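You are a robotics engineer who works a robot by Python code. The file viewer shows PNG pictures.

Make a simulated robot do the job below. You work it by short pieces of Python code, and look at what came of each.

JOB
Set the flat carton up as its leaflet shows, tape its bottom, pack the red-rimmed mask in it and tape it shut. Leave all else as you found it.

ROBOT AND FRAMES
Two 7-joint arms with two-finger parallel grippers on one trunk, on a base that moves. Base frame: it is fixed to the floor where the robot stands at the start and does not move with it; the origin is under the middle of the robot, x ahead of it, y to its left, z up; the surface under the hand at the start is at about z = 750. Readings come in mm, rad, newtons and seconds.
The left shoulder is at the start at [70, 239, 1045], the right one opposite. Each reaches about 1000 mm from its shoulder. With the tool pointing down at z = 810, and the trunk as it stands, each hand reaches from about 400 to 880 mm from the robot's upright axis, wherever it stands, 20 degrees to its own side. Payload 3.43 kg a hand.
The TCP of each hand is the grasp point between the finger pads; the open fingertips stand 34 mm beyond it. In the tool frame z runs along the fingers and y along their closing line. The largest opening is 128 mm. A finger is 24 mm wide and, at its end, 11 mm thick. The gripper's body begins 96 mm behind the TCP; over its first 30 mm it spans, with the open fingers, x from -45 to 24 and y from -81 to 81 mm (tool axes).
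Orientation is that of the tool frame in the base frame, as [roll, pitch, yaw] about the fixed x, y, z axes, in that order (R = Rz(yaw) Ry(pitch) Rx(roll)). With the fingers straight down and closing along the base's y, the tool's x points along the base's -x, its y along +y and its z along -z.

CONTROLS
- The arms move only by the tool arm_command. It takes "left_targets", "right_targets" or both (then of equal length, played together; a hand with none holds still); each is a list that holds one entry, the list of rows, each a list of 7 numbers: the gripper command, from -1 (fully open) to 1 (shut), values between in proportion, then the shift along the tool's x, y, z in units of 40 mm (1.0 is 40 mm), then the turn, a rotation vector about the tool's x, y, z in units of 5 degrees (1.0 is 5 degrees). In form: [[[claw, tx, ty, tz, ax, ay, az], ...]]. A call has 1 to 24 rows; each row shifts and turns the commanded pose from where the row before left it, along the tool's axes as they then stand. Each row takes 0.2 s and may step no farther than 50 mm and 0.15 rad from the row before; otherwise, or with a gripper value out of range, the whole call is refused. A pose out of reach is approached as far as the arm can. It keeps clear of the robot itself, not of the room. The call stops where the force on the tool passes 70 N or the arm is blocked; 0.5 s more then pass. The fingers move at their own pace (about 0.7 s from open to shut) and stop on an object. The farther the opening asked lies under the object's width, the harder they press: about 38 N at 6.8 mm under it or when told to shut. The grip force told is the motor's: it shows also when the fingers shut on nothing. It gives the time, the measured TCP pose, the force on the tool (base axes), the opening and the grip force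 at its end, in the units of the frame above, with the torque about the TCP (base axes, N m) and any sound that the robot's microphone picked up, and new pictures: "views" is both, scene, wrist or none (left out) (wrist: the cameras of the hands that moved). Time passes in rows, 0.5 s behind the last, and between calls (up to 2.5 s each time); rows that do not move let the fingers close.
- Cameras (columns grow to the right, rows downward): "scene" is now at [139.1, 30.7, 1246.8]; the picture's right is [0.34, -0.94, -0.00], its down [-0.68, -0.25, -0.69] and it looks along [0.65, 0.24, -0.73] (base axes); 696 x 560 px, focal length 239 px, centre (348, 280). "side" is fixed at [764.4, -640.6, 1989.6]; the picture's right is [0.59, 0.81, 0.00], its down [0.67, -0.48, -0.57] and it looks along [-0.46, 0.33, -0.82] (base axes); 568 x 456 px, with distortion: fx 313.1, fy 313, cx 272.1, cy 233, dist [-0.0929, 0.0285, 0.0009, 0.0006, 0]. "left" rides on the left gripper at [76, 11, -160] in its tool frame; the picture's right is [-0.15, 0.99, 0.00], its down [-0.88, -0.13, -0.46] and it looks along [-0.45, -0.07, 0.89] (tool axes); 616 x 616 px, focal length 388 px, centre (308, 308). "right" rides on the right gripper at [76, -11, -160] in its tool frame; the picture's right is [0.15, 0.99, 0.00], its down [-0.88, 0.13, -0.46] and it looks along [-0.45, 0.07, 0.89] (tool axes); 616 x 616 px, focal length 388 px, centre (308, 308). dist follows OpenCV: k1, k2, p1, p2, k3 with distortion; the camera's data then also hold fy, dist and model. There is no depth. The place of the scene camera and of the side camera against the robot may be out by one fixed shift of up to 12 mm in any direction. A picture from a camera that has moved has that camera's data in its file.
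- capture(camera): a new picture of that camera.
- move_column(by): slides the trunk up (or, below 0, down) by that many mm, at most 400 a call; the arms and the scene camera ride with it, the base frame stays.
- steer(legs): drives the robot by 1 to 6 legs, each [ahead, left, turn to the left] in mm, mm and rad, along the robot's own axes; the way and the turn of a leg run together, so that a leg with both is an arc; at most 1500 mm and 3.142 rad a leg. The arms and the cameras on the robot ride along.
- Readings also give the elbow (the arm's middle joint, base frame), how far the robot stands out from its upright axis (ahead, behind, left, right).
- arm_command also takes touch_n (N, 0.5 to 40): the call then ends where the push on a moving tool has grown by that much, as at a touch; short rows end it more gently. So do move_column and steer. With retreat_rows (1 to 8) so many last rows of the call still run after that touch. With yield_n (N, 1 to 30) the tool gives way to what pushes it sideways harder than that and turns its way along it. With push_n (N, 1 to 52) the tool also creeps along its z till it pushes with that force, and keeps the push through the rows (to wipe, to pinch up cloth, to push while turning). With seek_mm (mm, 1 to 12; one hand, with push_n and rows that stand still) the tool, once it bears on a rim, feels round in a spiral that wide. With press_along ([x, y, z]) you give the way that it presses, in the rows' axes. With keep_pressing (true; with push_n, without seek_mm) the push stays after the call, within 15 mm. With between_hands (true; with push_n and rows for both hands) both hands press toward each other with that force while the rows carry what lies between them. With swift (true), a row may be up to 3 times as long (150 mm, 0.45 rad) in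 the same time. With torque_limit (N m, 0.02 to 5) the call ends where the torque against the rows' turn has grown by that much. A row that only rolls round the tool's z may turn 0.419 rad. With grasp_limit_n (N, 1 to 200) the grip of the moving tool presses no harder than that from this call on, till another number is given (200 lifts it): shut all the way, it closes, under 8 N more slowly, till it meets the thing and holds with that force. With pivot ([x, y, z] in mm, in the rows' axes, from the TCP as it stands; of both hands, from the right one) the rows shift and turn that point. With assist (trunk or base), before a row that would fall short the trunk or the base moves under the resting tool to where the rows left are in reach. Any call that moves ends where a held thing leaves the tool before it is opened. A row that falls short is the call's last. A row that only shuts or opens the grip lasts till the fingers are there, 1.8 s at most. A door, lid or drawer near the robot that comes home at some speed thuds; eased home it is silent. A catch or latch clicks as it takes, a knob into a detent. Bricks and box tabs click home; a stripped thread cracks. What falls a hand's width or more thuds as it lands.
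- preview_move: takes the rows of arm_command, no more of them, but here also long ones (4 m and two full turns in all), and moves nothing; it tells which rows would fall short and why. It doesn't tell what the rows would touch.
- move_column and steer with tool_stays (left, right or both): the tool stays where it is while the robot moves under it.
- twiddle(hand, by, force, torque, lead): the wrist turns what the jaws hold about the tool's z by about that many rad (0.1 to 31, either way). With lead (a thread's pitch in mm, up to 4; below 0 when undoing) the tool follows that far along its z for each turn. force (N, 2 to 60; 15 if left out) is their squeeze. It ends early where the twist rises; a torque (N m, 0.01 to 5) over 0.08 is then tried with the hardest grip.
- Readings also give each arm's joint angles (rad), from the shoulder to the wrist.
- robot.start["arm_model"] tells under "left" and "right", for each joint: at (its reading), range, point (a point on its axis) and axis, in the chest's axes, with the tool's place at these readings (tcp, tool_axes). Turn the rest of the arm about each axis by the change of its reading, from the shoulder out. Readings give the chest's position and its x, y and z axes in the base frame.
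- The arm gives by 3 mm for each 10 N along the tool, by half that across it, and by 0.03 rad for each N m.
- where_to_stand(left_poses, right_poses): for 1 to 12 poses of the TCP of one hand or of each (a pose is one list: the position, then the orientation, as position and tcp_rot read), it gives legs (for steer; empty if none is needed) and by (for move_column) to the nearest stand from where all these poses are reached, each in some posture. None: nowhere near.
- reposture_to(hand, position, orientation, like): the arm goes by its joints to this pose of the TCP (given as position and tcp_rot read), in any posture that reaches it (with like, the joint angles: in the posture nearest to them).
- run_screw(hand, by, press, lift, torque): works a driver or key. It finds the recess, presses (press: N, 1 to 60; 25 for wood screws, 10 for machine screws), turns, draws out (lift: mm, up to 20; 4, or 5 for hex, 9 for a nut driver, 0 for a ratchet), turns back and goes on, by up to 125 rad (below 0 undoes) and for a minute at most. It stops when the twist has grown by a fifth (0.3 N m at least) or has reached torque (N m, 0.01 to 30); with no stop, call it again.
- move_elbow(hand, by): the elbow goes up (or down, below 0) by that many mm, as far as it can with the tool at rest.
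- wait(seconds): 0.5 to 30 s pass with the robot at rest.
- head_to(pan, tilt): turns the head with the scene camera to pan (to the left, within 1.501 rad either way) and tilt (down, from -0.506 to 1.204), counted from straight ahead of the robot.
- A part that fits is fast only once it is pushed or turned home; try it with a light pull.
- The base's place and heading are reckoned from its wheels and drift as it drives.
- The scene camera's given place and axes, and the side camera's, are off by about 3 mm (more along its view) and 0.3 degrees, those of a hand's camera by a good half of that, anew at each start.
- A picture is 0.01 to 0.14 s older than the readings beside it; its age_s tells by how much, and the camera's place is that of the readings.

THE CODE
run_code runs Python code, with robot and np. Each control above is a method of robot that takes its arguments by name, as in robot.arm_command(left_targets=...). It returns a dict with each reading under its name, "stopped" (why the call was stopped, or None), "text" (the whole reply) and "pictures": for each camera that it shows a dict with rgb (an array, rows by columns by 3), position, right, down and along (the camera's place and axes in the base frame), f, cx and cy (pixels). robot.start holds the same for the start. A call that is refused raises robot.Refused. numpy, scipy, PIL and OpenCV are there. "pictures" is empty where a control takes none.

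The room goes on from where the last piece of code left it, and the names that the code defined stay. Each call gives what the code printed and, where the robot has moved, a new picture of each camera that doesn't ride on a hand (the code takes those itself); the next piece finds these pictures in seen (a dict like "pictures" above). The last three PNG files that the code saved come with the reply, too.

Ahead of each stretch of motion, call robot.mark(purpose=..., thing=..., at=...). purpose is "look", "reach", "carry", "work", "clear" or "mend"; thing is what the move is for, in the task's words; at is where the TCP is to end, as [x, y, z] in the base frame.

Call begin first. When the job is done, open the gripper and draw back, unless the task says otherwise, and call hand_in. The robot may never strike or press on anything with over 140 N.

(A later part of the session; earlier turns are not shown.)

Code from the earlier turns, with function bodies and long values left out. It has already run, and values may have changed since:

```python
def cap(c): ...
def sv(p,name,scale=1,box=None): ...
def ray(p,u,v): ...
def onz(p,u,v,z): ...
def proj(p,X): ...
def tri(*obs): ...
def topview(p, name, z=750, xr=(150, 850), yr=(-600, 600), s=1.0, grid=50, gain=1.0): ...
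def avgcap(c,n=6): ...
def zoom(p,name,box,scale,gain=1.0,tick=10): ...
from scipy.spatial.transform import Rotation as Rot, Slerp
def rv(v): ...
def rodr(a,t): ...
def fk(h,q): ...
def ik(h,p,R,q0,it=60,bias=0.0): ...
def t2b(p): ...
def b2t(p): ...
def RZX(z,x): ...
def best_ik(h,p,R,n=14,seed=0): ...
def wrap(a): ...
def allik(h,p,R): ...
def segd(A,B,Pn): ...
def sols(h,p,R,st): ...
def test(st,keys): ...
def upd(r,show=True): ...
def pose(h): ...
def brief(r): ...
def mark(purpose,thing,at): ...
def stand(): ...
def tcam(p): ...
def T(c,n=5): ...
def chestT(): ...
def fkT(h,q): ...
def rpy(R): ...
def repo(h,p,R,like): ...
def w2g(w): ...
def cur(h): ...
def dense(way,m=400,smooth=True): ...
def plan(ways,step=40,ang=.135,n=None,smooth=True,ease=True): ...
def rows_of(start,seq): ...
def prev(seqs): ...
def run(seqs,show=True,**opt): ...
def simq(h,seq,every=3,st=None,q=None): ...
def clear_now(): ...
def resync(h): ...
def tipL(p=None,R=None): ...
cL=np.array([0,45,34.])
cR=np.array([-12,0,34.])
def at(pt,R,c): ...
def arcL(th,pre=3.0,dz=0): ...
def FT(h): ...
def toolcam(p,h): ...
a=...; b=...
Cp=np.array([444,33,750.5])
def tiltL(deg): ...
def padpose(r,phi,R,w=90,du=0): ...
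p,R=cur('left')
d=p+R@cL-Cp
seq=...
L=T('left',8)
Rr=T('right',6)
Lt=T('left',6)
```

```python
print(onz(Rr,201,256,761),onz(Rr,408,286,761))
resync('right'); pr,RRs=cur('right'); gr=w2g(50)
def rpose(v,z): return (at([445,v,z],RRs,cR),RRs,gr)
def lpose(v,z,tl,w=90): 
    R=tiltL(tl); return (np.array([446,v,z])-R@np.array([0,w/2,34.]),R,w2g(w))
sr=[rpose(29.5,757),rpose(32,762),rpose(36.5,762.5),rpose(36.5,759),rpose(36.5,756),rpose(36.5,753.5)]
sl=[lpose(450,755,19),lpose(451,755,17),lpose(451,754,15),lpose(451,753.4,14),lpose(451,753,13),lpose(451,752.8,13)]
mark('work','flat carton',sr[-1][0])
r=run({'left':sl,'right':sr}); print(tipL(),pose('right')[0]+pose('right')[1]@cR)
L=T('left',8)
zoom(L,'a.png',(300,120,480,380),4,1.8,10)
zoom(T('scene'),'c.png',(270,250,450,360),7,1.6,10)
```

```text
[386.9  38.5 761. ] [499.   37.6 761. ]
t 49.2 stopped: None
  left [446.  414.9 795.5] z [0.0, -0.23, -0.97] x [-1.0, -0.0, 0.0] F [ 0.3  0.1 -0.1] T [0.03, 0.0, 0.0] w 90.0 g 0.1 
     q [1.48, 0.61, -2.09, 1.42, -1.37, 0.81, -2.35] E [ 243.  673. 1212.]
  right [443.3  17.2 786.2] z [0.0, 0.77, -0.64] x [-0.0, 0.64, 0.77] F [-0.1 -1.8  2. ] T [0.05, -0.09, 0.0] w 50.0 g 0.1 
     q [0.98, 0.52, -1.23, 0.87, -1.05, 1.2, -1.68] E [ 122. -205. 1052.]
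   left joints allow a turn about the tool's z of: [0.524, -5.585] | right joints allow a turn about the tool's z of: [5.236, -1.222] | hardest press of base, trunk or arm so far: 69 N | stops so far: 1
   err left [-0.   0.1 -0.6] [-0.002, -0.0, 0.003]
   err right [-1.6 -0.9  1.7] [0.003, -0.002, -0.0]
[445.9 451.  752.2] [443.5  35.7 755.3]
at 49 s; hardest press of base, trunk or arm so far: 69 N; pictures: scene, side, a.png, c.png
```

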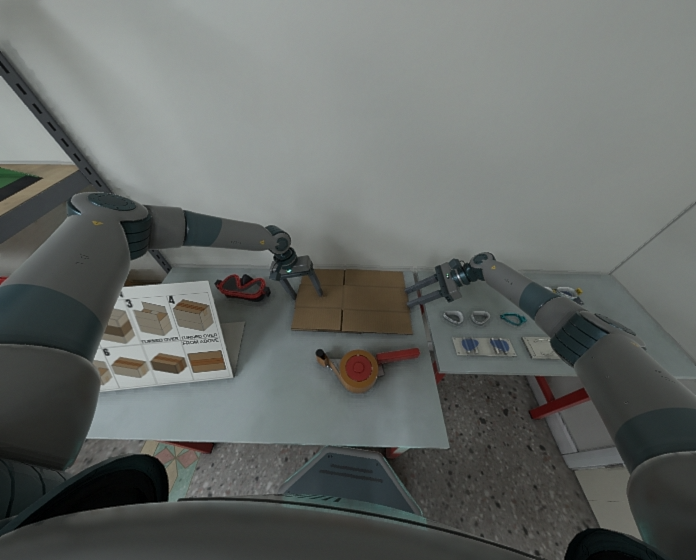

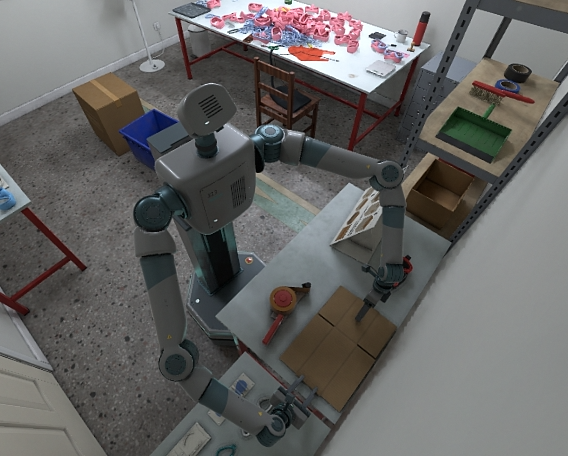

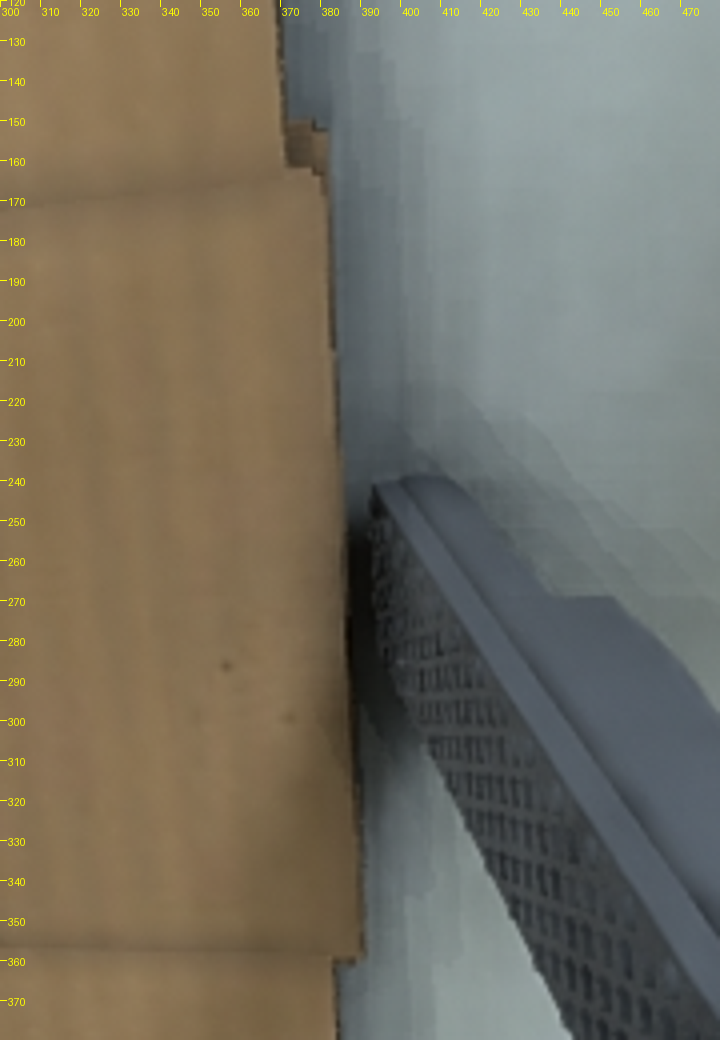

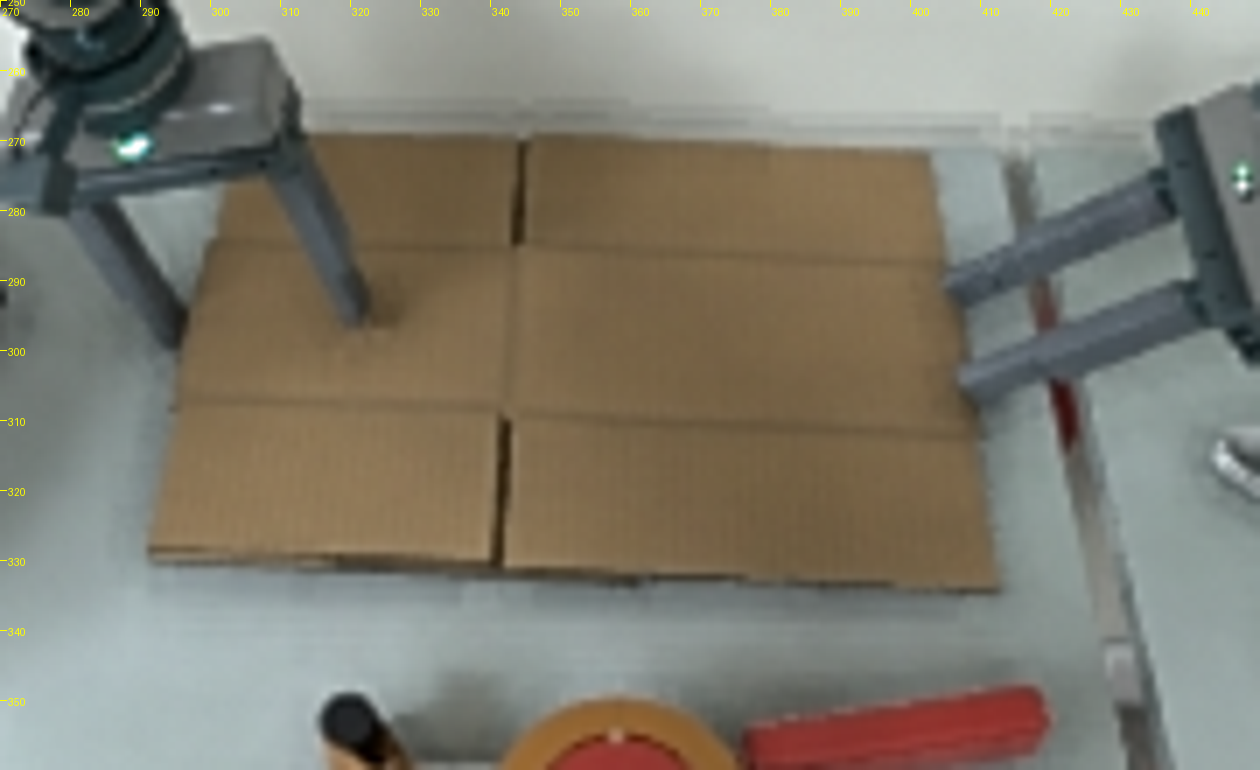

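```python
for z in (756.5,759,762,765):
    a=onz(L,378,162,z);b=onz(L,387.5,359,z);print(z,a,b,np.linalg.norm(a-b))
a=onz(Lt,384,162,756.5);b=onz(Lt,392,352.5,756.5);print('before',a,b,np.linalg.norm(a-b))
zoom(L,'a.png',(360,140,400,180),12,1.8,5);zoom(L,'b.png',(370,340,410,380),12,1.8,5)
zoom(Lt,'c.png',(366,140,406,380),4,1.8,10)
```

```text
756.5 [396.6 447.5 756.5] [507.9 446.1 756.5] 111.31754839725413
759 [396.3 447.7 759. ] [506.1 446.3 759. ] 109.87411545641838
762 [395.9 448.  762. ] [504.  446.6 762. ] 108.14199592741542
765 [395.5 448.2 765. ] [501.9 446.8 765. ] 106.40987639841254
before [396.1 446.2 756.5] [503.7 445.1 756.5] 107.60496546580998
at 49 s; hardest press of base, trunk or arm so far: 69 N; pictures: a.png, b.png, c.png
```

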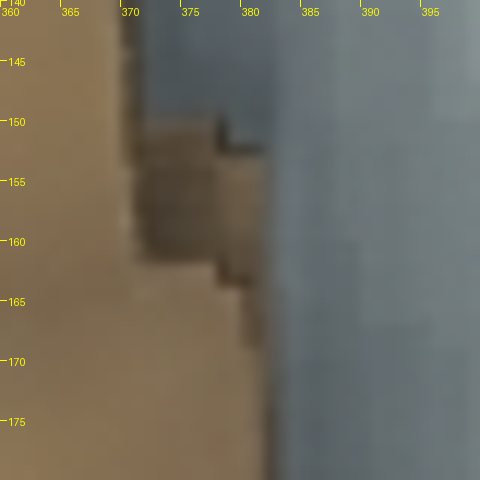

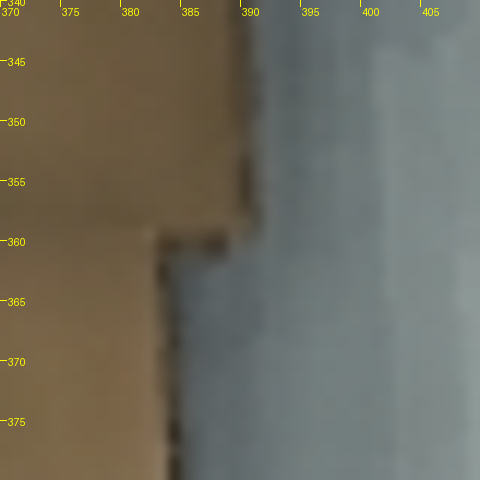

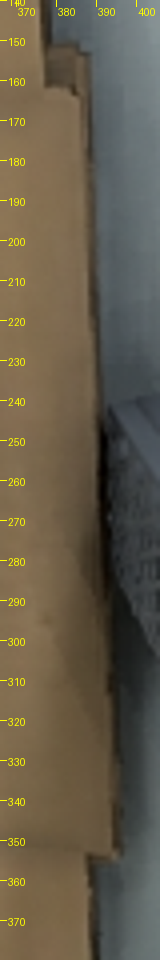

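```python
Cp=np.array([446,38.0,750.5])
def scoop(phi,tau,pre,dep,w=90,eta=0):
    f=np.radians(phi); A=Cp+np.array([0,np.cos(f),np.sin(f)])*(410.5-pre)
    R0=tiltL(tau); p=A-R0@np.array([0,w/2,34-dep])
    R=R0@rv([0,-np.radians(eta),0])
    return (p,R,w2g(w))
print(scoop(42,48,0,49,20,42)[1][:,2])
sl=[scoop(.9,13,0,5),scoop(.9,13,5,5),scoop(.9,13,9,5),scoop(1.2,13,9,5),scoop(2,15,9,5),scoop(4,19,9,5),scoop(7,24,9,5),scoop(10.5,30,9,5),scoop(14,36,9,5),scoop(18,42,8,6),scoop(22,47,6,11),
    scoop(26,49,4,19,80,3),scoop(29.5,50,2,27,70,9),scoop(33,50,1,34,60,16),scoop(36,50,0,40,50,23),scoop(38,50,0,45,40,30),scoop(39.3,50,0,48,30,37),scoop(40,50,0,49,22,42)]
sr=[rpose(36,753.2),rpose(35,752.5),rpose(34,752)]+[rpose(34,752)]*(len(sl)-3)
sq={'left':sl,'right':sr}; prev(sq); simq('left',sl,2)
for a,b in zip(sl[:-1],sl[1:]): print(round(np.linalg.norm(a[0]-b[0])),round(Rot.from_matrix(a[1].T@b[1]).magnitude(),3),end='; ')
```

```text
[ 0.7 -0.6 -0.5]
rows 18 | every row is in reach
   0 [446. 411. 795.] [1.47, 0.61, -2.08, 1.39, -1.36, 0.83, -2.36] m0.49 E [ 245.  666. 1208.] W [ 446.  464. 1025.] cl79 
   2 [446. 402. 795.] [1.47, 0.59, -2.08, 1.39, -1.37, 0.83, -2.35] m0.48 E [ 248.  660. 1207.] W [ 446.  455. 1025.] cl82 
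   4 [446. 403. 804.] [1.48, 0.61, -2.08, 1.4, -1.33, 0.81, -2.38] m0.48 E [ 245.  668. 1212.] W [ 446.  464. 1032.] cl84 
   6 [446. 407. 844.] [1.53, 0.7, -2.09, 1.45, -1.12, 0.75, -2.56] m0.44 E [ 230.  698. 1232.] W [ 446.  503. 1060.] cl91 
   8 [446. 408. 898.] [1.53, 0.8, -1.99, 1.47, -0.9, 0.77, -2.77] m0.23 E [ 206.  735. 1234.] W [ 446.  547. 1088.] cl98 
   10 [446. 399. 951.] [1.5, 0.87, -1.87, 1.48, -0.72, 0.81, -2.91] m0.09 E [ 189.  757. 1230.] W [ 446.  572. 1112.] cl109 
   12 [446. 376. 983.] [1.56, 0.92, -1.91, 1.66, -0.81, 0.56, -2.77] m0.24 E [ 177.  772. 1248.] W [ 409.  555. 1133.] cl114 
   14 [ 446.  349. 1007.] [1.61, 0.93, -1.95, 1.89, -1.65, 0.3, -1.9] m0.62 E [ 172.  777. 1260.] W [ 354.  516. 1147.] cl119 
   16 [ 446.  335. 1013.] [1.37, 0.94, -1.68, 2.04, -2.58, 0.54, -1.1] m0.28 E [ 164.  780. 1202.] W [ 304.  480. 1134.] cl107 
   17 [ 446.  334. 1013.] [1.35, 0.93, -1.68, 2.09, -2.8, 0.63, -0.92] m0.07 E [ 166.  776. 1196.] W [ 288.  468. 1126.] cl105 
5 0.0; 4 0.0; 2 0.0; 7 0.035; 17 0.07; 24 0.087; 27 0.105; 26 0.105; 28 0.105; 26 0.087; 21 0.063; 19 0.106; 20 0.122; 17 0.122; 10 0.122; 5 0.122; 1 0.087;
at 49 s; hardest press of base, trunk or arm so far: 69 N; pictures: scene, side
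```

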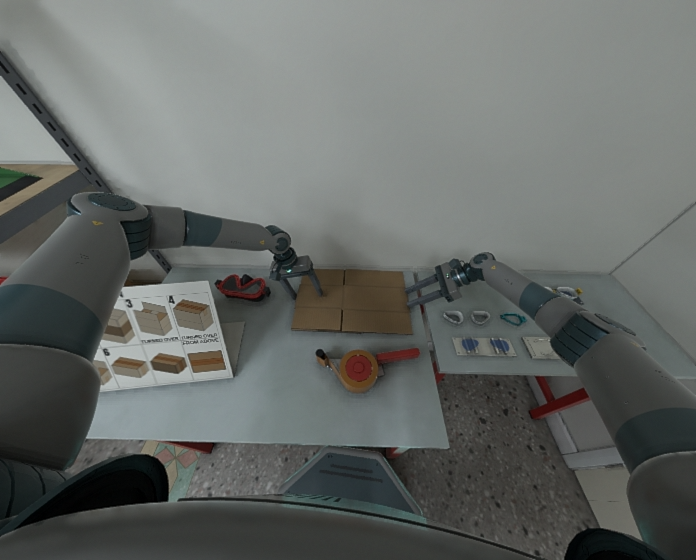

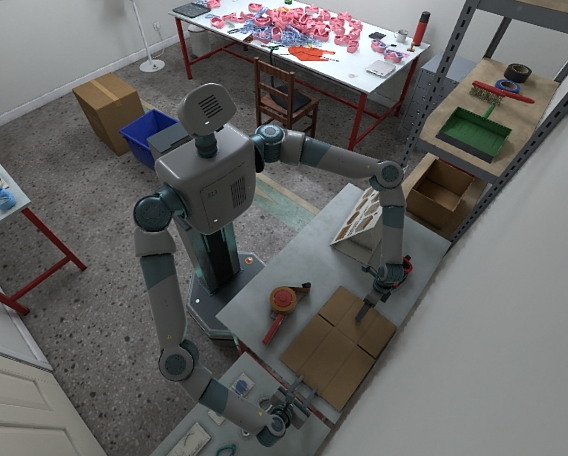

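```python
def mk(eta,du):
    out=[scoop(.9,13,0,5),scoop(.9,13,5,5),scoop(.9,13,9,5),scoop(1.2,13,9,5),scoop(2,15,9,5),scoop(4,19,9,5),scoop(7,23,9,5),scoop(10.5,28,9,5),scoop(14,33,9,5),scoop(18,38,9,5),scoop(22,42,8,7),
    scoop(26,45,6,12,85,eta*.1),scoop(30,47,4,20,75,eta*.25),scoop(34,47,2,29,65,eta*.4),scoop(37.5,47,1,37,55,eta*.55),scoop(40,47,0,44,45,eta*.7),scoop(42,47,0,49,35,eta*.85),scoop(43,47,0,52,24,eta)]
    return out
def cartonR(slope,roll,yaw=0):
    # columns: a = direction A->C, n = top-layer normal, e = towards the near(open up) end
    f=np.radians(slope); a=np.array([0,-np.cos(f),-np.sin(f)]); e=np.array([-1.,0,0]); n=np.array([0,-np.sin(f),np.cos(f)])
    M=np.c_[a,n,e]; return rv([0,0,np.radians(yaw)])@rv(a*-np.radians(roll))@M
print(cartonR(0,90))
for eta in (25,32):
    s=mk(eta,0); print('eta',eta); q=simq('left',s,4)
    p,R,_=s[-1]; Rg=cartonR(43,0).T@R
    way=[(p,R,1),([430,370,1020],cartonR(25,15)@Rg,1),([420,385,1000],cartonR(8,50)@Rg,1),([430,375,950],cartonR(0,80)@Rg,1),([440,365,892],cartonR(0,90)@Rg,1)]
    pp,RR,_=dense(way,20); q=simq('left',[(pp[i],RR[i].as_matrix(),1) for i in range(20)],3,q=q)
```

```text
[[ 0.  1. -0.]
 [-1.  0.  0.]
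 [ 0.  0.  1.]]
eta 25
   0 [446. 411. 795.] [1.47, 0.61, -2.08, 1.39, -1.36, 0.83, -2.36] m0.49 E [ 245.  666. 1208.] W [ 446.  464. 1025.] cl79 
   4 [446. 403. 804.] [1.48, 0.61, -2.08, 1.4, -1.33, 0.81, -2.38] m0.48 E [ 245.  668. 1212.] W [ 446.  464. 1032.] cl84 
   8 [446. 406. 896.] [1.54, 0.79, -1.99, 1.48, -0.98, 0.78, -2.69] m0.31 E [ 211.  730. 1238.] W [ 446.  534. 1094.] cl104 
   12 [446. 375. 991.] [1.68, 0.87, -2.05, 1.64, -0.72, 0.6, -2.8] m0.20 E [ 189.  757. 1279.] W [ 420.  546. 1151.] cl138 
   16 [ 446.  320. 1028.] [1.84, 0.8, -2.19, 1.89, -1.62, 0.23, -1.78] m0.37 E [ 199.  738. 1327.] W [ 360.  481. 1178.] cl168 
   17 [ 446.  317. 1027.] [1.75, 0.83, -2.08, 1.93, -2.02, 0.31, -1.42] m0.49 E [ 196.  747. 1302.] W [ 346.  473. 1173.] cl160 
   0 [ 446.  317. 1027.] [1.75, 0.83, -2.08, 1.93, -2.02, 0.31, -1.42] m0.49 E [ 196.  747. 1302.] W [ 346.  473. 1173.] cl160 
   3 [ 434.  360. 1023.] [1.72, 0.96, -2.1, 1.94, -1.57, 0.14, -1.73] m0.46 E [ 160.  789. 1284.] W [ 337.  536. 1147.] cl113 
   6 [ 426.  376. 1016.] [1.57, 1.04, -1.94, 1.9, -1.01, 0.21, -2.1] m0.61 E [ 139.  809. 1249.] W [ 339.  563. 1130.] cl88 
   9 [ 421.  383. 1008.] [1.53, 1.05, -1.92, 1.85, -0.64, 0.29, -2.2] m0.65 E [ 135.  811. 1241.] W [ 348.  579. 1118.] cl77 
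   12 [420. 385. 995.] [1.48, 1.03, -1.89, 1.77, -0.44, 0.41, -2.13] m0.68 E [ 140.  806. 1229.] W [ 365.  588. 1101.] cl66 
   15 [426. 379. 969.] [1.41, 0.96, -1.85, 1.62, -0.34, 0.58, -1.99] m0.72 E [ 158.  787. 1208.] W [ 396.  589. 1072.] cl57 
   18 [435. 370. 920.] [1.29, 0.86, -1.8, 1.42, -0.29, 0.75, -1.87] m0.77 E [ 180.  755. 1171.] W [ 428.  584. 1019.] cl32 
   19 [440. 365. 892.] [1.24, 0.81, -1.78, 1.32, -0.28, 0.81, -1.84] m0.78 E [ 188.  737. 1152.] W [440. 579. 992.] cl17 
eta 32
   0 [446. 411. 795.] [1.47, 0.61, -2.08, 1.39, -1.36, 0.83, -2.36] m0.49 E [ 245.  666. 1208.] W [ 446.  464. 1025.] cl79 
   4 [446. 403. 804.] [1.48, 0.61, -2.08, 1.4, -1.33, 0.81, -2.38] m0.48 E [ 245.  668. 1212.] W [ 446.  464. 1032.] cl84 
   8 [446. 406. 896.] [1.54, 0.79, -1.99, 1.48, -0.98, 0.78, -2.69] m0.31 E [ 211.  730. 1238.] W [ 446.  534. 1094.] cl104 
   12 [446. 375. 991.] [1.68, 0.88, -2.05, 1.66, -0.76, 0.55, -2.77] m0.23 E [ 187.  761. 1280.] W [ 413.  546. 1150.] cl135 
   15 [ 446.  330. 1024.] [1.83, 0.82, -2.2, 1.9, -1.72, 0.22, -1.7] m0.36 E [ 194.  745. 1324.] W [ 356.  489. 1173.] cl159 JUMP
   16 [ 446.  320. 1028.] [1.75, 0.84, -2.08, 1.96, -2.2, 0.32, -1.25] m0.48 E [ 194.  750. 1301.] W [ 338.  474. 1171.] cl158 
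   17 [ 446.  317. 1027.] [1.65, 0.86, -1.96, 2.01, -2.45, 0.45, -1.07] m0.41 E [ 191.  756. 1272.] W [ 321.  463. 1163.] cl149 
   0 [ 446.  317. 1027.] [1.65, 0.86, -1.96, 2.01, -2.45, 0.45, -1.07] m0.41 E [ 191.  756. 1272.] W [ 321.  463. 1163.] cl149 
   3 [ 434.  360. 1023.] [1.61, 1.0, -1.97, 2.02, -2.42, 0.28, -0.93] m0.44 E [ 152.  797. 1259.] W [ 312.  522. 1144.] cl111 
   6 [ 426.  376. 1016.] [1.59, 1.04, -1.96, 1.99, -2.07, 0.2, -1.03] m0.52 E [ 138.  810. 1253.] W [ 315.  547. 1135.] cl94 
   9 [ 421.  383. 1008.] [1.57, 1.05, -1.95, 1.94, -1.36, 0.21, -1.46] m0.57 E [ 134.  812. 1250.] W [ 329.  562. 1131.] cl87 
   12 [420. 385. 995.] [1.54, 1.03, -1.92, 1.85, -0.87, 0.32, -1.68] m0.64 E [ 140.  807. 1242.] W [ 350.  572. 1120.] cl80 
   15 [426. 379. 969.] [1.47, 0.97, -1.88, 1.69, -0.6, 0.5, -1.72] m0.69 E [ 159.  788. 1224.] W [ 388.  575. 1096.] cl73 
   18 [435. 370. 920.] [1.35, 0.86, -1.83, 1.48, -0.48, 0.69, -1.67] m0.74 E [ 183.  755. 1188.] W [ 426.  570. 1044.] cl50 
   19 [440. 365. 892.] [1.3, 0.81, -1.81, 1.38, -0.46, 0.75, -1.67] m0.76 E [ 193.  738. 1169.] W [ 440.  565. 1017.] cl36
at 49 s; hardest press of base, trunk or arm so far: 69 N; pictures: none, as the robot has not moved
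```

```python
sl=[scoop(.9,13,0,5),scoop(.9,13,5,5),scoop(.9,13,9,5),scoop(1.2,13,9,5),scoop(2,15,9,5),scoop(4,19,9,5),scoop(7,23,9,5),scoop(10.5,28,9,5),scoop(14,32,9,5),scoop(18,35,9,6,90,3),scoop(22,37,8,9,90,8),
    scoop(26,39,6,15,85,14),scoop(30,41,4,23,75,20),scoop(34,43,2,32,65,25),scoop(37.5,44.5,1,40,55,28.5),scoop(40,46,0,46,45,30.5),scoop(42,47,0,50,35,31.5),scoop(43,47,0,52,24,32)]
sq={'left':sl,'right':sr}; simq('left',sl,3)
mark('reach','flat carton',sl[-1][0])
r=run(sq); clear_now()
L=T('left',4); zoom(L,'a.png',(0,0,616,460),1.8,1.5,20)
zoom(T('scene'),'c.png',(220,160,480,380),4.5,1.4,10)
```

```text
0 [446. 411. 795.] [1.47, 0.61, -2.08, 1.39, -1.36, 0.83, -2.36] m0.49 E [ 245.  666. 1208.] W [ 446.  464. 1025.] cl79 
   3 [446. 402. 797.] [1.47, 0.6, -2.08, 1.39, -1.37, 0.83, -2.35] m0.48 E [ 248.  660. 1209.] W [ 446.  455. 1027.] cl84 
   6 [446. 406. 844.] [1.54, 0.69, -2.09, 1.45, -1.15, 0.76, -2.54] m0.47 E [ 232.  696. 1233.] W [ 446.  499. 1061.] cl93 
   9 [446. 399. 923.] [1.66, 0.79, -2.13, 1.56, -0.89, 0.66, -2.7] m0.30 E [ 209.  732. 1273.] W [ 434.  534. 1116.] cl122 
   12 [446. 369. 987.] [1.79, 0.86, -2.2, 1.85, -1.49, 0.31, -2.02] m0.36 E [ 187.  756. 1309.] W [ 365.  514. 1154.] cl136 
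   15 [ 446.  328. 1022.] [1.65, 0.88, -1.96, 2.0, -2.33, 0.43, -1.21] m0.52 E [ 186.  762. 1272.] W [ 326.  474. 1163.] cl145 
   17 [ 446.  317. 1027.] [1.65, 0.86, -1.96, 2.01, -2.45, 0.45, -1.07] m0.41 E [ 191.  756. 1272.] W [ 321.  463. 1163.] cl149 
t 53.3 stopped: None
  left [ 444.3  317.5 1027.2] z [0.53, -0.62, -0.58] x [-0.85, -0.39, -0.36] F [ 0.3  0.8 -0.8] T [0.04, -0.01, 0.01] w 24.1 g 0.3 
     q [1.49, 0.89, -1.74, 2.03, -2.36, 0.56, -1.23] E [ 184.  767. 1235.]
  right [443.9  14.1 786.4] z [0.0, 0.77, -0.64] x [0.0, 0.64, 0.77] F [-0.5 -2.3  1.5] T [-0.06, 0.01, -0.02] w 50.0 g 0.1 
     q [0.98, 0.51, -1.23, 0.85, -1.04, 1.2, -1.69] E [ 124. -208. 1055.]
   left joints allow a turn about the tool's z of: [2.443, -5.76] | right joints allow a turn about the tool's z of: [5.236, -1.222] | hardest press of base, trunk or arm so far: 69 N | stops so far: 1
   err left [-1.7  0.6  0.2] [-0.002, -0.0, 0.005]
   err right [-1.  -1.4  3.4] [0.001, -0.001, -0.001]
leaflet clearance left 185.0 140.0
at 53 s; hardest press of base, trunk or arm so far: 69 N; pictures: scene, side, a.png, c.png
```

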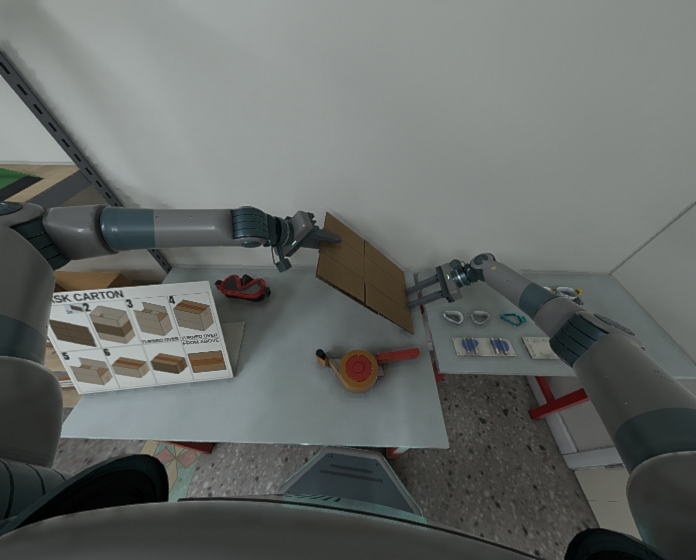

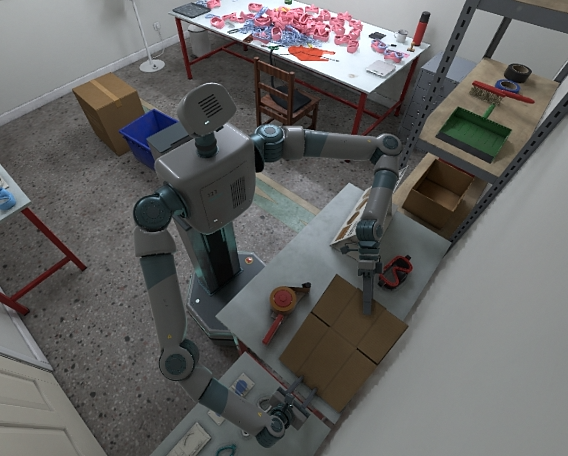

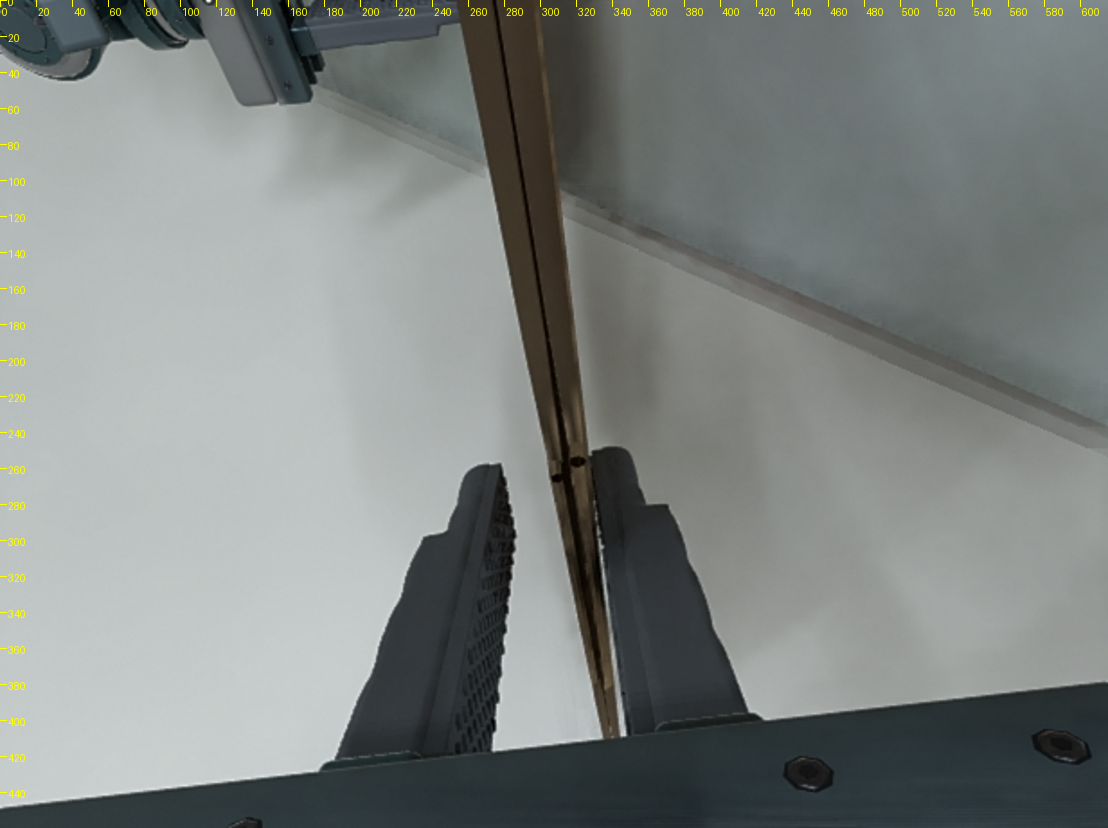

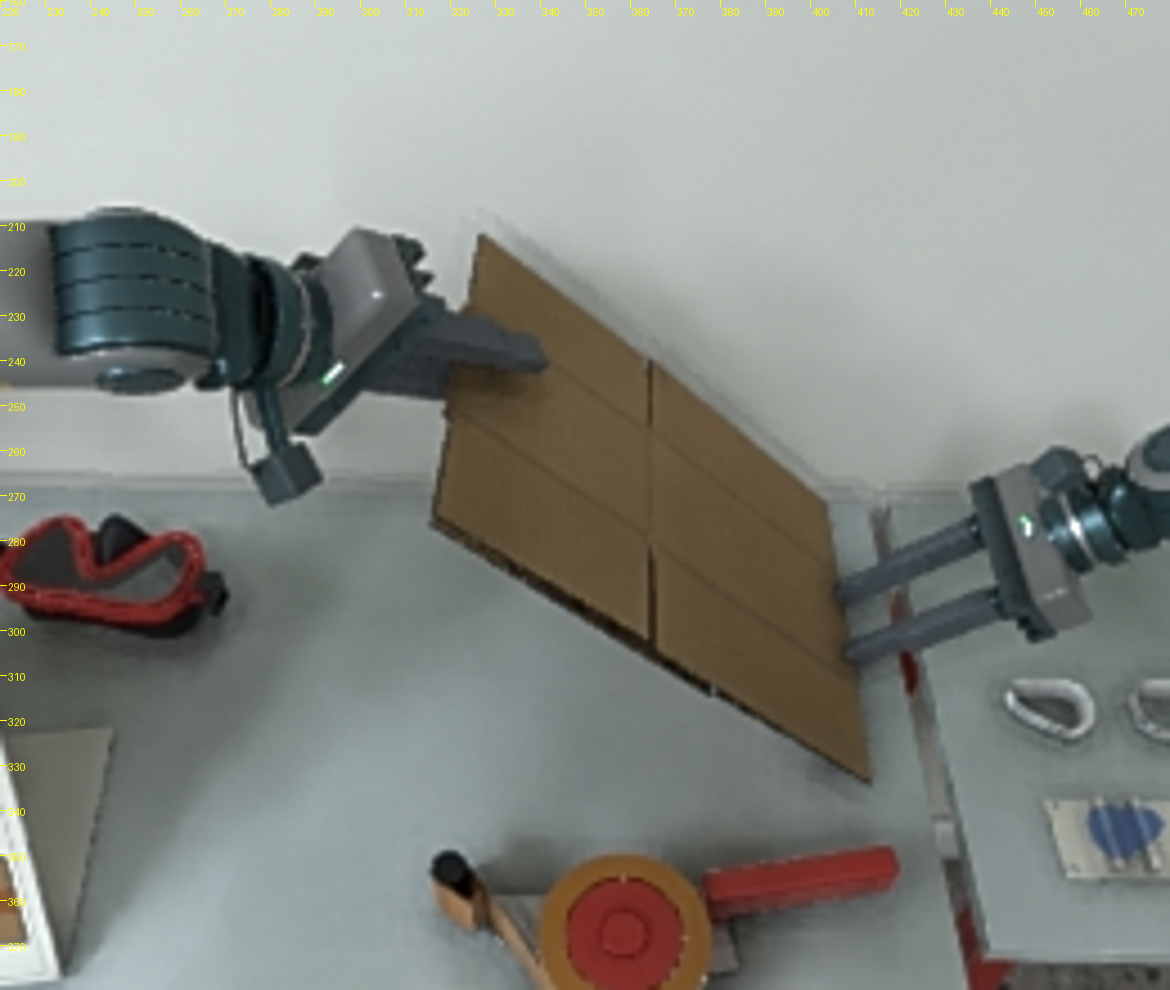

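```python
pl,Rl=cur('left'); pr,RRs=cur('right')
pg=pl+Rl@np.array([0,8.5,0])
mark('reach','flat carton',pg)
sl=[(pl+Rl@np.array([0,4,0]),Rl,w2g(12)),(pg,Rl,1),(pg,Rl,1),(pg,Rl,1)]
r=run({'left':sl})
Rg=cartonR(43,0).T@Rl
def down(yaw_cam):  # tool down, camera toward the given direction (deg from +u towards +v)
    a=np.radians(yaw_cam); return RZX([0,0,-1],[np.cos(a),np.sin(a),0])
def cpose(u,v,f,ro,clear):
    Rc=cartonR(f,ro); low=min((Rc@np.array([a,0,e]))[2] for a in(-18,392) for e in(-141,141))
    return (np.array([u,v,750.5+clear-low]),Rc@Rg,1)
print(cpose(446,322,43,0,0)[0],pg)
wl=[cpose(442,326,43,3,18),cpose(440,332,42,15,25),cpose(440,335,39,32,25),cpose(443,335,34,50,25),cpose(447,333,27,67,25),cpose(451,328,18,80,25),cpose(454,323,8,88,25),cpose(455,320,0,90,22)]
U0=455
wr=[(pr+[0,-50,25],RRs,w2g(60)),([440,-130,900],RZX([0,.6,-.8],[.2,1,1]),w2g(90)),([435,-160,1050],RZX([0,.3,-1],[.6,.8,0]),-1)]
sq=plan({'left':wl,'right':wr},step=30,ang=.11); prev(sq); simq('left',sq['left'],2); simq('right',sq['right'],3)
for (p,R,_),(p2,R2,_) in zip(sq['left'],sq['right']):
    Rc=R@Rg.T; cs=np.array([p+Rc@np.array([392,0,e]) for e in(-141,0,141)]); print(cs.round().tolist(),(p2+R2@[0,0,34]).round())
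```

```text
t 54.3 stopped: None
  left [ 444.8  323.9 1020.5] z [0.53, -0.62, -0.58] x [-0.85, -0.39, -0.36] F [ 0.3  0.9 -0.3] T [-0.09, -0.04, -0.11] w 7.0 g 38.2 
     q [1.5, 0.9, -1.76, 2.03, -2.37, 0.53, -1.23] E [ 177.  773. 1232.]
  right [443.9  14.6 786.4] z [0.0, 0.77, -0.64] x [0.0, 0.64, 0.77] F [ 0.5 -1.1  1.8] T [0.02, -0.01, -0.03] w 50.0 g 0.0 
     q [0.98, 0.52, -1.23, 0.86, -1.04, 1.2, -1.68] E [ 123. -207. 1054.]
   left joints allow a turn about the tool's z of: [2.443, -5.76] | hardest press of base, trunk or arm so far: 69 N | stops so far: 1
   err left [-1.2  1.2 -0.2] [-0.002, -0.004, 0.003]
[ 446.   322.  1017.8] [ 446.   322.7 1020.7]
rows 19 | every row is in reach
   0 [ 443.  325. 1035.] [1.58, 0.9, -1.83, 2.03, -2.32, 0.53, -1.21] m0.48 E [ 181.  767. 1255.] W [ 318.  468. 1175.] cl150 
   2 [ 440.  332. 1064.] [1.69, 0.89, -1.84, 2.05, -2.13, 0.65, -1.1] m0.47 E [ 184.  763. 1286.] W [ 319.  460. 1220.] cl191 
   4 [ 440.  335. 1077.] [1.75, 0.87, -1.84, 2.02, -1.96, 0.73, -1.0] m0.49 E [ 189.  755. 1304.] W [ 328.  452. 1248.] cl217 
   6 [ 441.  335. 1082.] [1.77, 0.84, -1.83, 1.97, -1.79, 0.79, -0.92] m0.54 E [ 194.  747. 1315.] W [ 343.  448. 1265.] cl232 
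   8 [ 443.  335. 1084.] [1.79, 0.82, -1.83, 1.9, -1.62, 0.82, -0.87] m0.61 E [ 199.  740. 1320.] W [ 363.  447. 1276.] cl240 
   10 [ 446.  334. 1076.] [1.77, 0.81, -1.83, 1.82, -1.44, 0.82, -0.86] m0.70 E [ 203.  735. 1314.] W [ 387.  455. 1270.] cl234 
   12 [ 449.  331. 1056.] [1.71, 0.8, -1.82, 1.73, -1.25, 0.8, -0.9] m0.75 E [ 207.  733. 1296.] W [ 412.  468. 1244.] cl213 
   14 [ 452.  327. 1016.] [1.59, 0.79, -1.8, 1.62, -1.03, 0.76, -1.02] m0.77 E [ 211.  730. 1260.] W [ 435.  487. 1189.] cl168 
   16 [454. 322. 958.] [1.42, 0.77, -1.76, 1.48, -0.76, 0.73, -1.29] m0.80 E [ 211.  723. 1206.] W [ 451.  508. 1103.] cl100 
   18 [455. 320. 914.] [1.3, 0.75, -1.73, 1.37, -0.57, 0.74, -1.52] m0.84 E [ 209.  714. 1165.] W [ 455.  520. 1039.] cl51 
   0 [445.   6. 787.] [1.0, 0.51, -1.28, 0.81, -0.99, 1.21, -1.72] m0.78 E [ 130. -207. 1059.] W [ 444. -175.  938.] cl234 
   3 [445. -46. 816.] [1.03, 0.58, -1.25, 0.82, -1.02, 1.29, -1.7] m0.72 E [ 123. -233. 1078.] W [ 444. -224.  971.] cl253 
   6 [443. -94. 853.] [1.09, 0.66, -1.23, 0.9, -1.11, 1.34, -1.57] m0.67 E [ 113. -263. 1104.] W [ 442. -256. 1024.] cl279 
   9 [ 440. -130.  900.] [1.17, 0.73, -1.24, 1.0, -1.2, 1.4, -1.39] m0.61 E [ 106. -287. 1137.] W [ 440. -272. 1089.] cl312 
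   12 [ 438. -146.  953.] [1.26, 0.79, -1.27, 1.14, -1.29, 1.43, -1.06] m0.58 E [  98. -306. 1171.] W [ 433. -264. 1158.] cl346 
   15 [ 436. -157. 1006.] [1.37, 0.81, -1.3, 1.22, -1.37, 1.51, -0.77] m0.50 E [ 100. -312. 1207.] W [ 432. -248. 1224.] cl382 
   18 [ 435. -160. 1050.] [1.47, 0.8, -1.34, 1.24, -1.41, 1.6, -0.55] m0.41 E [ 109. -308. 1236.] W [ 435. -228. 1276.] cl411 
[[584.0, 41.0, 764.0], [443.0, 38.0, 768.0], [302.0, 35.0, 771.0]] [445.  32. 765.]
[[580.0, 53.0, 774.0], [441.0, 40.0, 788.0], [301.0, 27.0, 802.0]] [445.  14. 774.]
[[577.0, 64.0, 776.0], [440.0, 41.0, 801.0], [303.0, 18.0, 826.0]] [445.  -3. 783.]
[[572.0, 70.0, 777.0], [439.0, 38.0, 813.0], [307.0, 6.0, 850.0]] [445. -21. 794.]
[[566.0, 74.0, 777.0], [439.0, 34.0, 825.0], [313.0, -6.0, 873.0]] [445. -38. 805.]
[[559.0, 77.0, 775.0], [440.0, 30.0, 834.0], [321.0, -17.0, 893.0]] [444. -54. 816.]
[[550.0, 76.0, 775.0], [439.0, 23.0, 845.0], [329.0, -30.0, 915.0]] [443. -70. 828.]
[[542.0, 73.0, 775.0], [441.0, 16.0, 856.0], [340.0, -41.0, 936.0]] [442. -86. 842.]
[[533.0, 70.0, 776.0], [443.0, 10.0, 866.0], [353.0, -51.0, 956.0]] [441. -99. 856.]
[[522.0, 61.0, 777.0], [443.0, 1.0, 877.0], [364.0, -60.0, 976.0]] [ 440. -110.  873.]
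[[511.0, 52.0, 776.0], [444.0, -8.0, 885.0], [377.0, -69.0, 993.0]] [ 440. -117.  890.]
[[501.0, 41.0, 776.0], [447.0, -17.0, 892.0], [393.0, -76.0, 1008.0]] [ 439. -123.  907.]
[[489.0, 24.0, 778.0], [447.0, -29.0, 901.0], [405.0, -82.0, 1025.0]] [ 439. -130.  923.]
[[480.0, 6.0, 776.0], [449.0, -40.0, 906.0], [419.0, -86.0, 1036.0]] [ 438. -135.  940.]
[[471.0, -14.0, 777.0], [451.0, -51.0, 911.0], [431.0, -88.0, 1046.0]] [ 437. -140.  957.]
[[463.0, -35.0, 776.0], [452.0, -61.0, 914.0], [442.0, -87.0, 1053.0]] [ 437. -144.  974.]
[[458.0, -52.0, 775.0], [454.0, -67.0, 916.0], [450.0, -83.0, 1056.0]] [ 436. -147.  992.]
[[456.0, -66.0, 774.0], [455.0, -71.0, 915.0], [453.0, -76.0, 1056.0]] [ 435. -149. 1009.]
[[455.0, -72.0, 773.0], [455.0, -72.0, 914.0], [455.0, -72.0, 1054.0]] [ 435. -150. 1017.]
at 54 s; hardest press of base, trunk or arm so far: 69 N; pictures: scene, side
```

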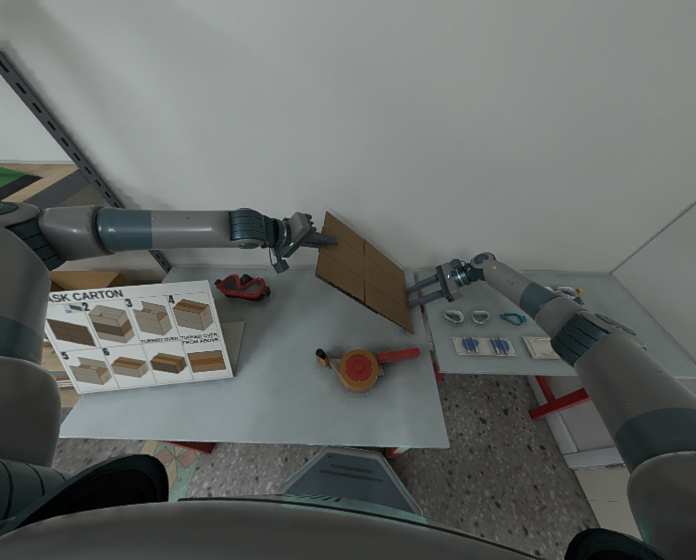

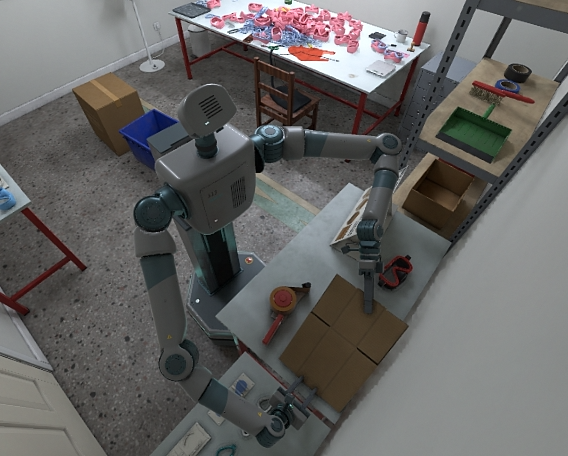

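```python
wl[-1]=cpose(455,320,0,90,30)
wr=[(pr+[0,-50,25],RRs,w2g(60)),([440,-130,900],RZX([0,.6,-.8],[.2,1,1]),w2g(90)),([435,-160,1040],RZX([0,.3,-1],[.6,.8,0]),-1),([435,-130,1140],down(30),-1)]
a=plan({'left':wl},step=30,ang=.11,n=19)['left']; b=plan({'right':wr},n=21)['right']
sq={'left':[(*cur('left'),1)]*2+a,'right':b}; prev(sq)
mark('carry','flat carton',wl[-1][0])
r=run(sq); clear_now()
S=T('scene');D=T('side')
zoom(S,'c.png',(220,160,480,380),4.5,1.4,10); zoom(T('left'),'a.png',(0,0,616,460),1.8,1.5,20)
```

```text
rows 21 | every row is in reach
t 59.1 stopped: None
  left [453.8 321.3 919.7] z [0.01, -0.85, -0.53] x [-0.0, -0.53, 0.85] F [-0.8 -0.2 -1.5] T [0.19, -0.01, 0.04] w 7.0 g 37.8 
     q [1.12, 0.76, -1.4, 1.42, -0.89, 0.82, -1.3] E [ 186.  724. 1122.]
  right [ 433.6 -130.4 1139.2] z [0.0, -0.0, -1.0] x [0.87, 0.5, 0.0] F [ 0.8 -0.2  0.3] T [0.02, 0.03, -0.01] w 128.1 g 0.1 
     q [1.74, 0.71, -1.54, 1.36, -1.48, 1.73, 0.04] E [ 129. -280. 1323.]
   left joints allow a turn about the tool's z of: [1.745, -5.236] | right joints allow a turn about the tool's z of: [2.967, -2.967] | hardest press of base, trunk or arm so far: 69 N | stops so far: 1
   err left [-1.2  1.3 -1.8] [0.0, -0.005, 0.006]
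   err right [-1.4 -0.4 -0.8] [-0.001, -0.001, 0.002]
leaflet clearance left 86.0 31.0
at 59 s; hardest press of base, trunk or arm so far: 69 N; pictures: scene, side, c.png, a.png
```

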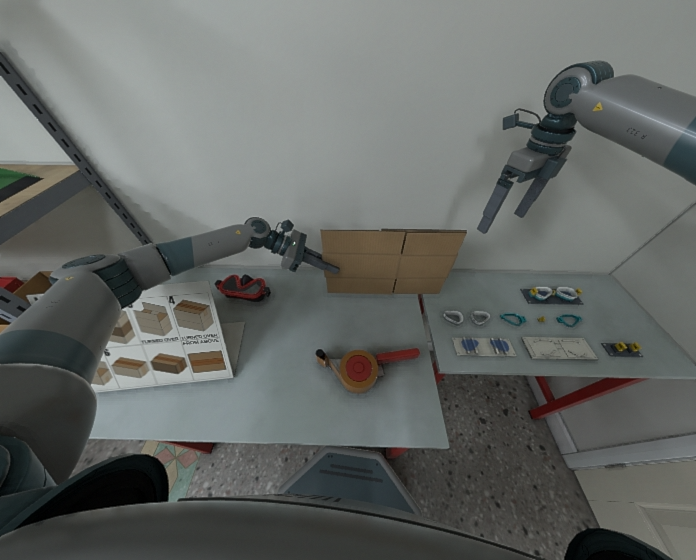

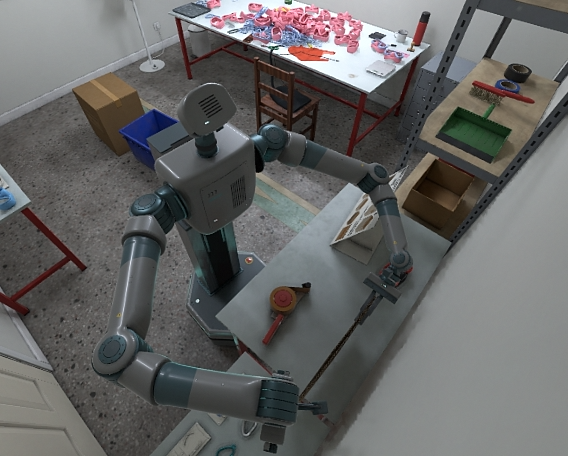

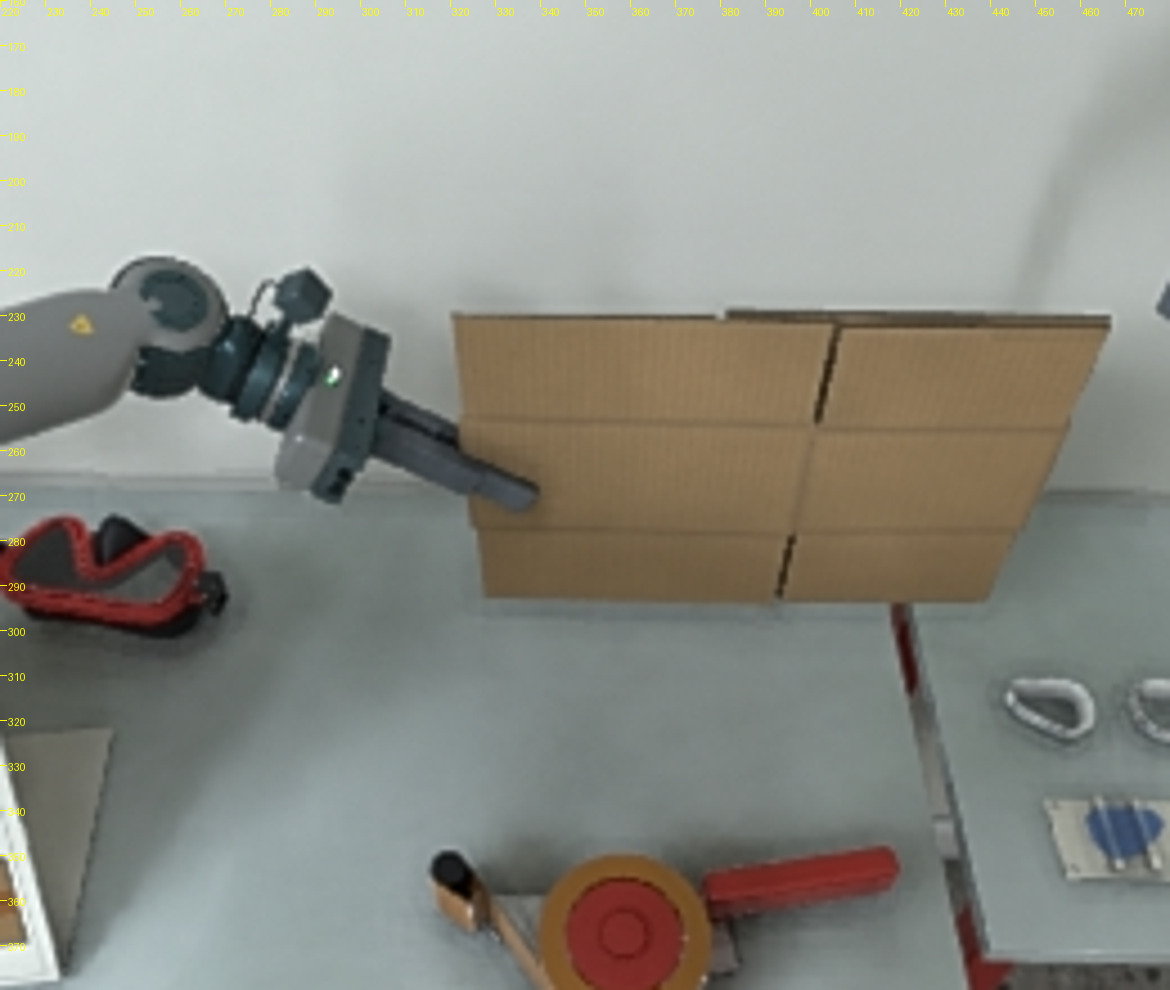

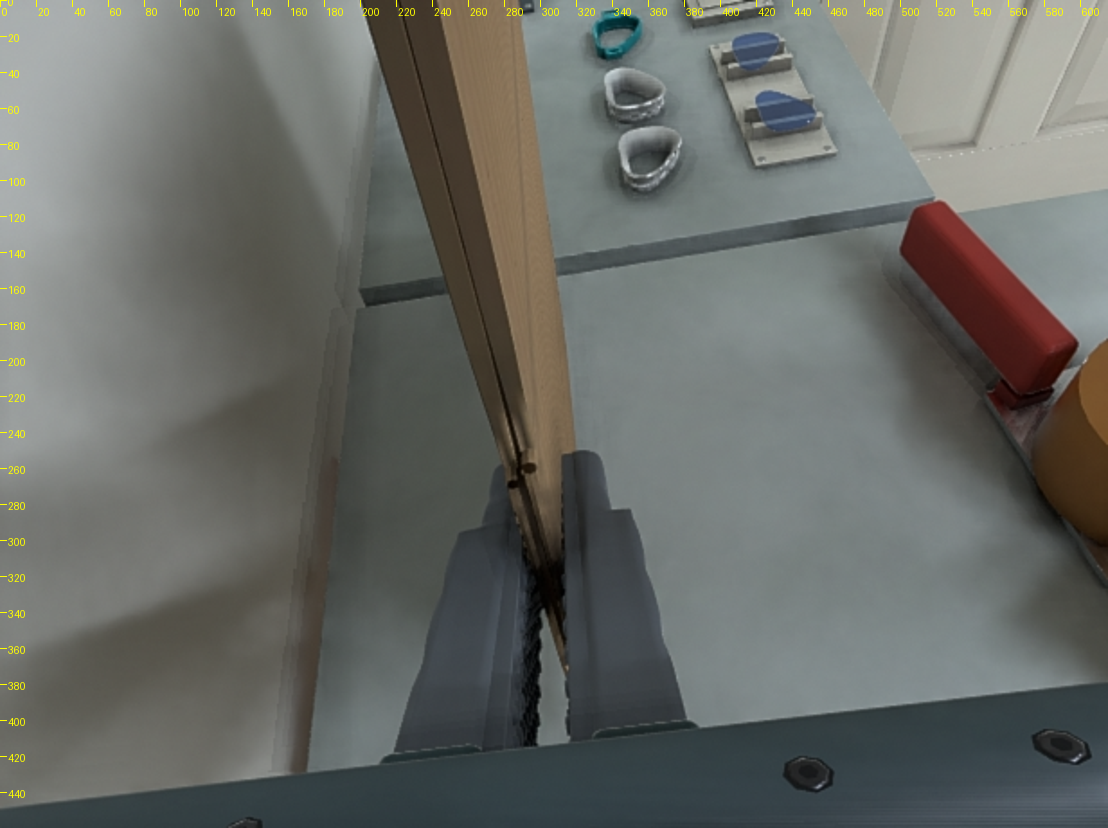

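```python
mark('carry','flat carton',[455,320,892])
r=upd(robot.move_elbow(hand='left',by=110),False); clear_now()
pl,Rl=cur('left')
sq=plan({'left':[(pl+[0,0,-20],Rl,1)],'right':[([450,20,1135],down(0),-1),([455,131,1110],down(-22),-1)]},step=38)
r=run(sq,show=False)
r=run(plan({'left':[(pl+[0,0,-38],Rl,1)]},n=6,ease=False),touch_n=2.5); clear_now()
S=T('scene');D=T('side');Rr=T('right')
zoom(S,'c.png',(220,160,480,380),4.5,1.4,10); zoom(Rr,'a.png',(0,0,616,460),1.8,1.3,20)
```

```text
leaflet clearance left 172.0 84.0
t 65.3 stopped: stopped in row 5 (left hand): the force on the tool changed by as much as was asked; the commanded pose now lies on the row's line, as far along as the tool got
  left [454.6 320.3 892. ] z [0.0, -0.85, -0.53] x [-0.0, -0.53, 0.85] F [-0.3 -0.  -1.1] T [0.25, 0.0, 0.01] w 7.0 g 38.6 
     q [1.48, 0.67, -2.12, 1.36, -0.1, 0.65, -1.87] E [ 232.  694. 1212.]
  right [ 454.1  131.1 1111.1] z [0.0, -0.0, -1.0] x [0.93, -0.37, 0.0] F [-0.6  0.4  0.1] T [0.0, 0.01, 0.03] w 128.1 g 0.1 
     q [1.72, 0.28, -1.58, 1.3, -1.45, 1.64, 1.32] E [ 221. -119. 1323.]
   left joints allow a turn about the tool's z of: [1.571, -5.236] | hardest press of base, trunk or arm so far: 69 N | stops so far: 1 | stopped in row 5 (left hand): the force on the tool changed by as much as was asked; the commanded pose now lies on the row's line, as far along as the tool got
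leaflet clearance left 150.0 65.0
at 65 s; hardest press of base, trunk or arm so far: 69 N; pictures: scene, side, c.png, a.png
```

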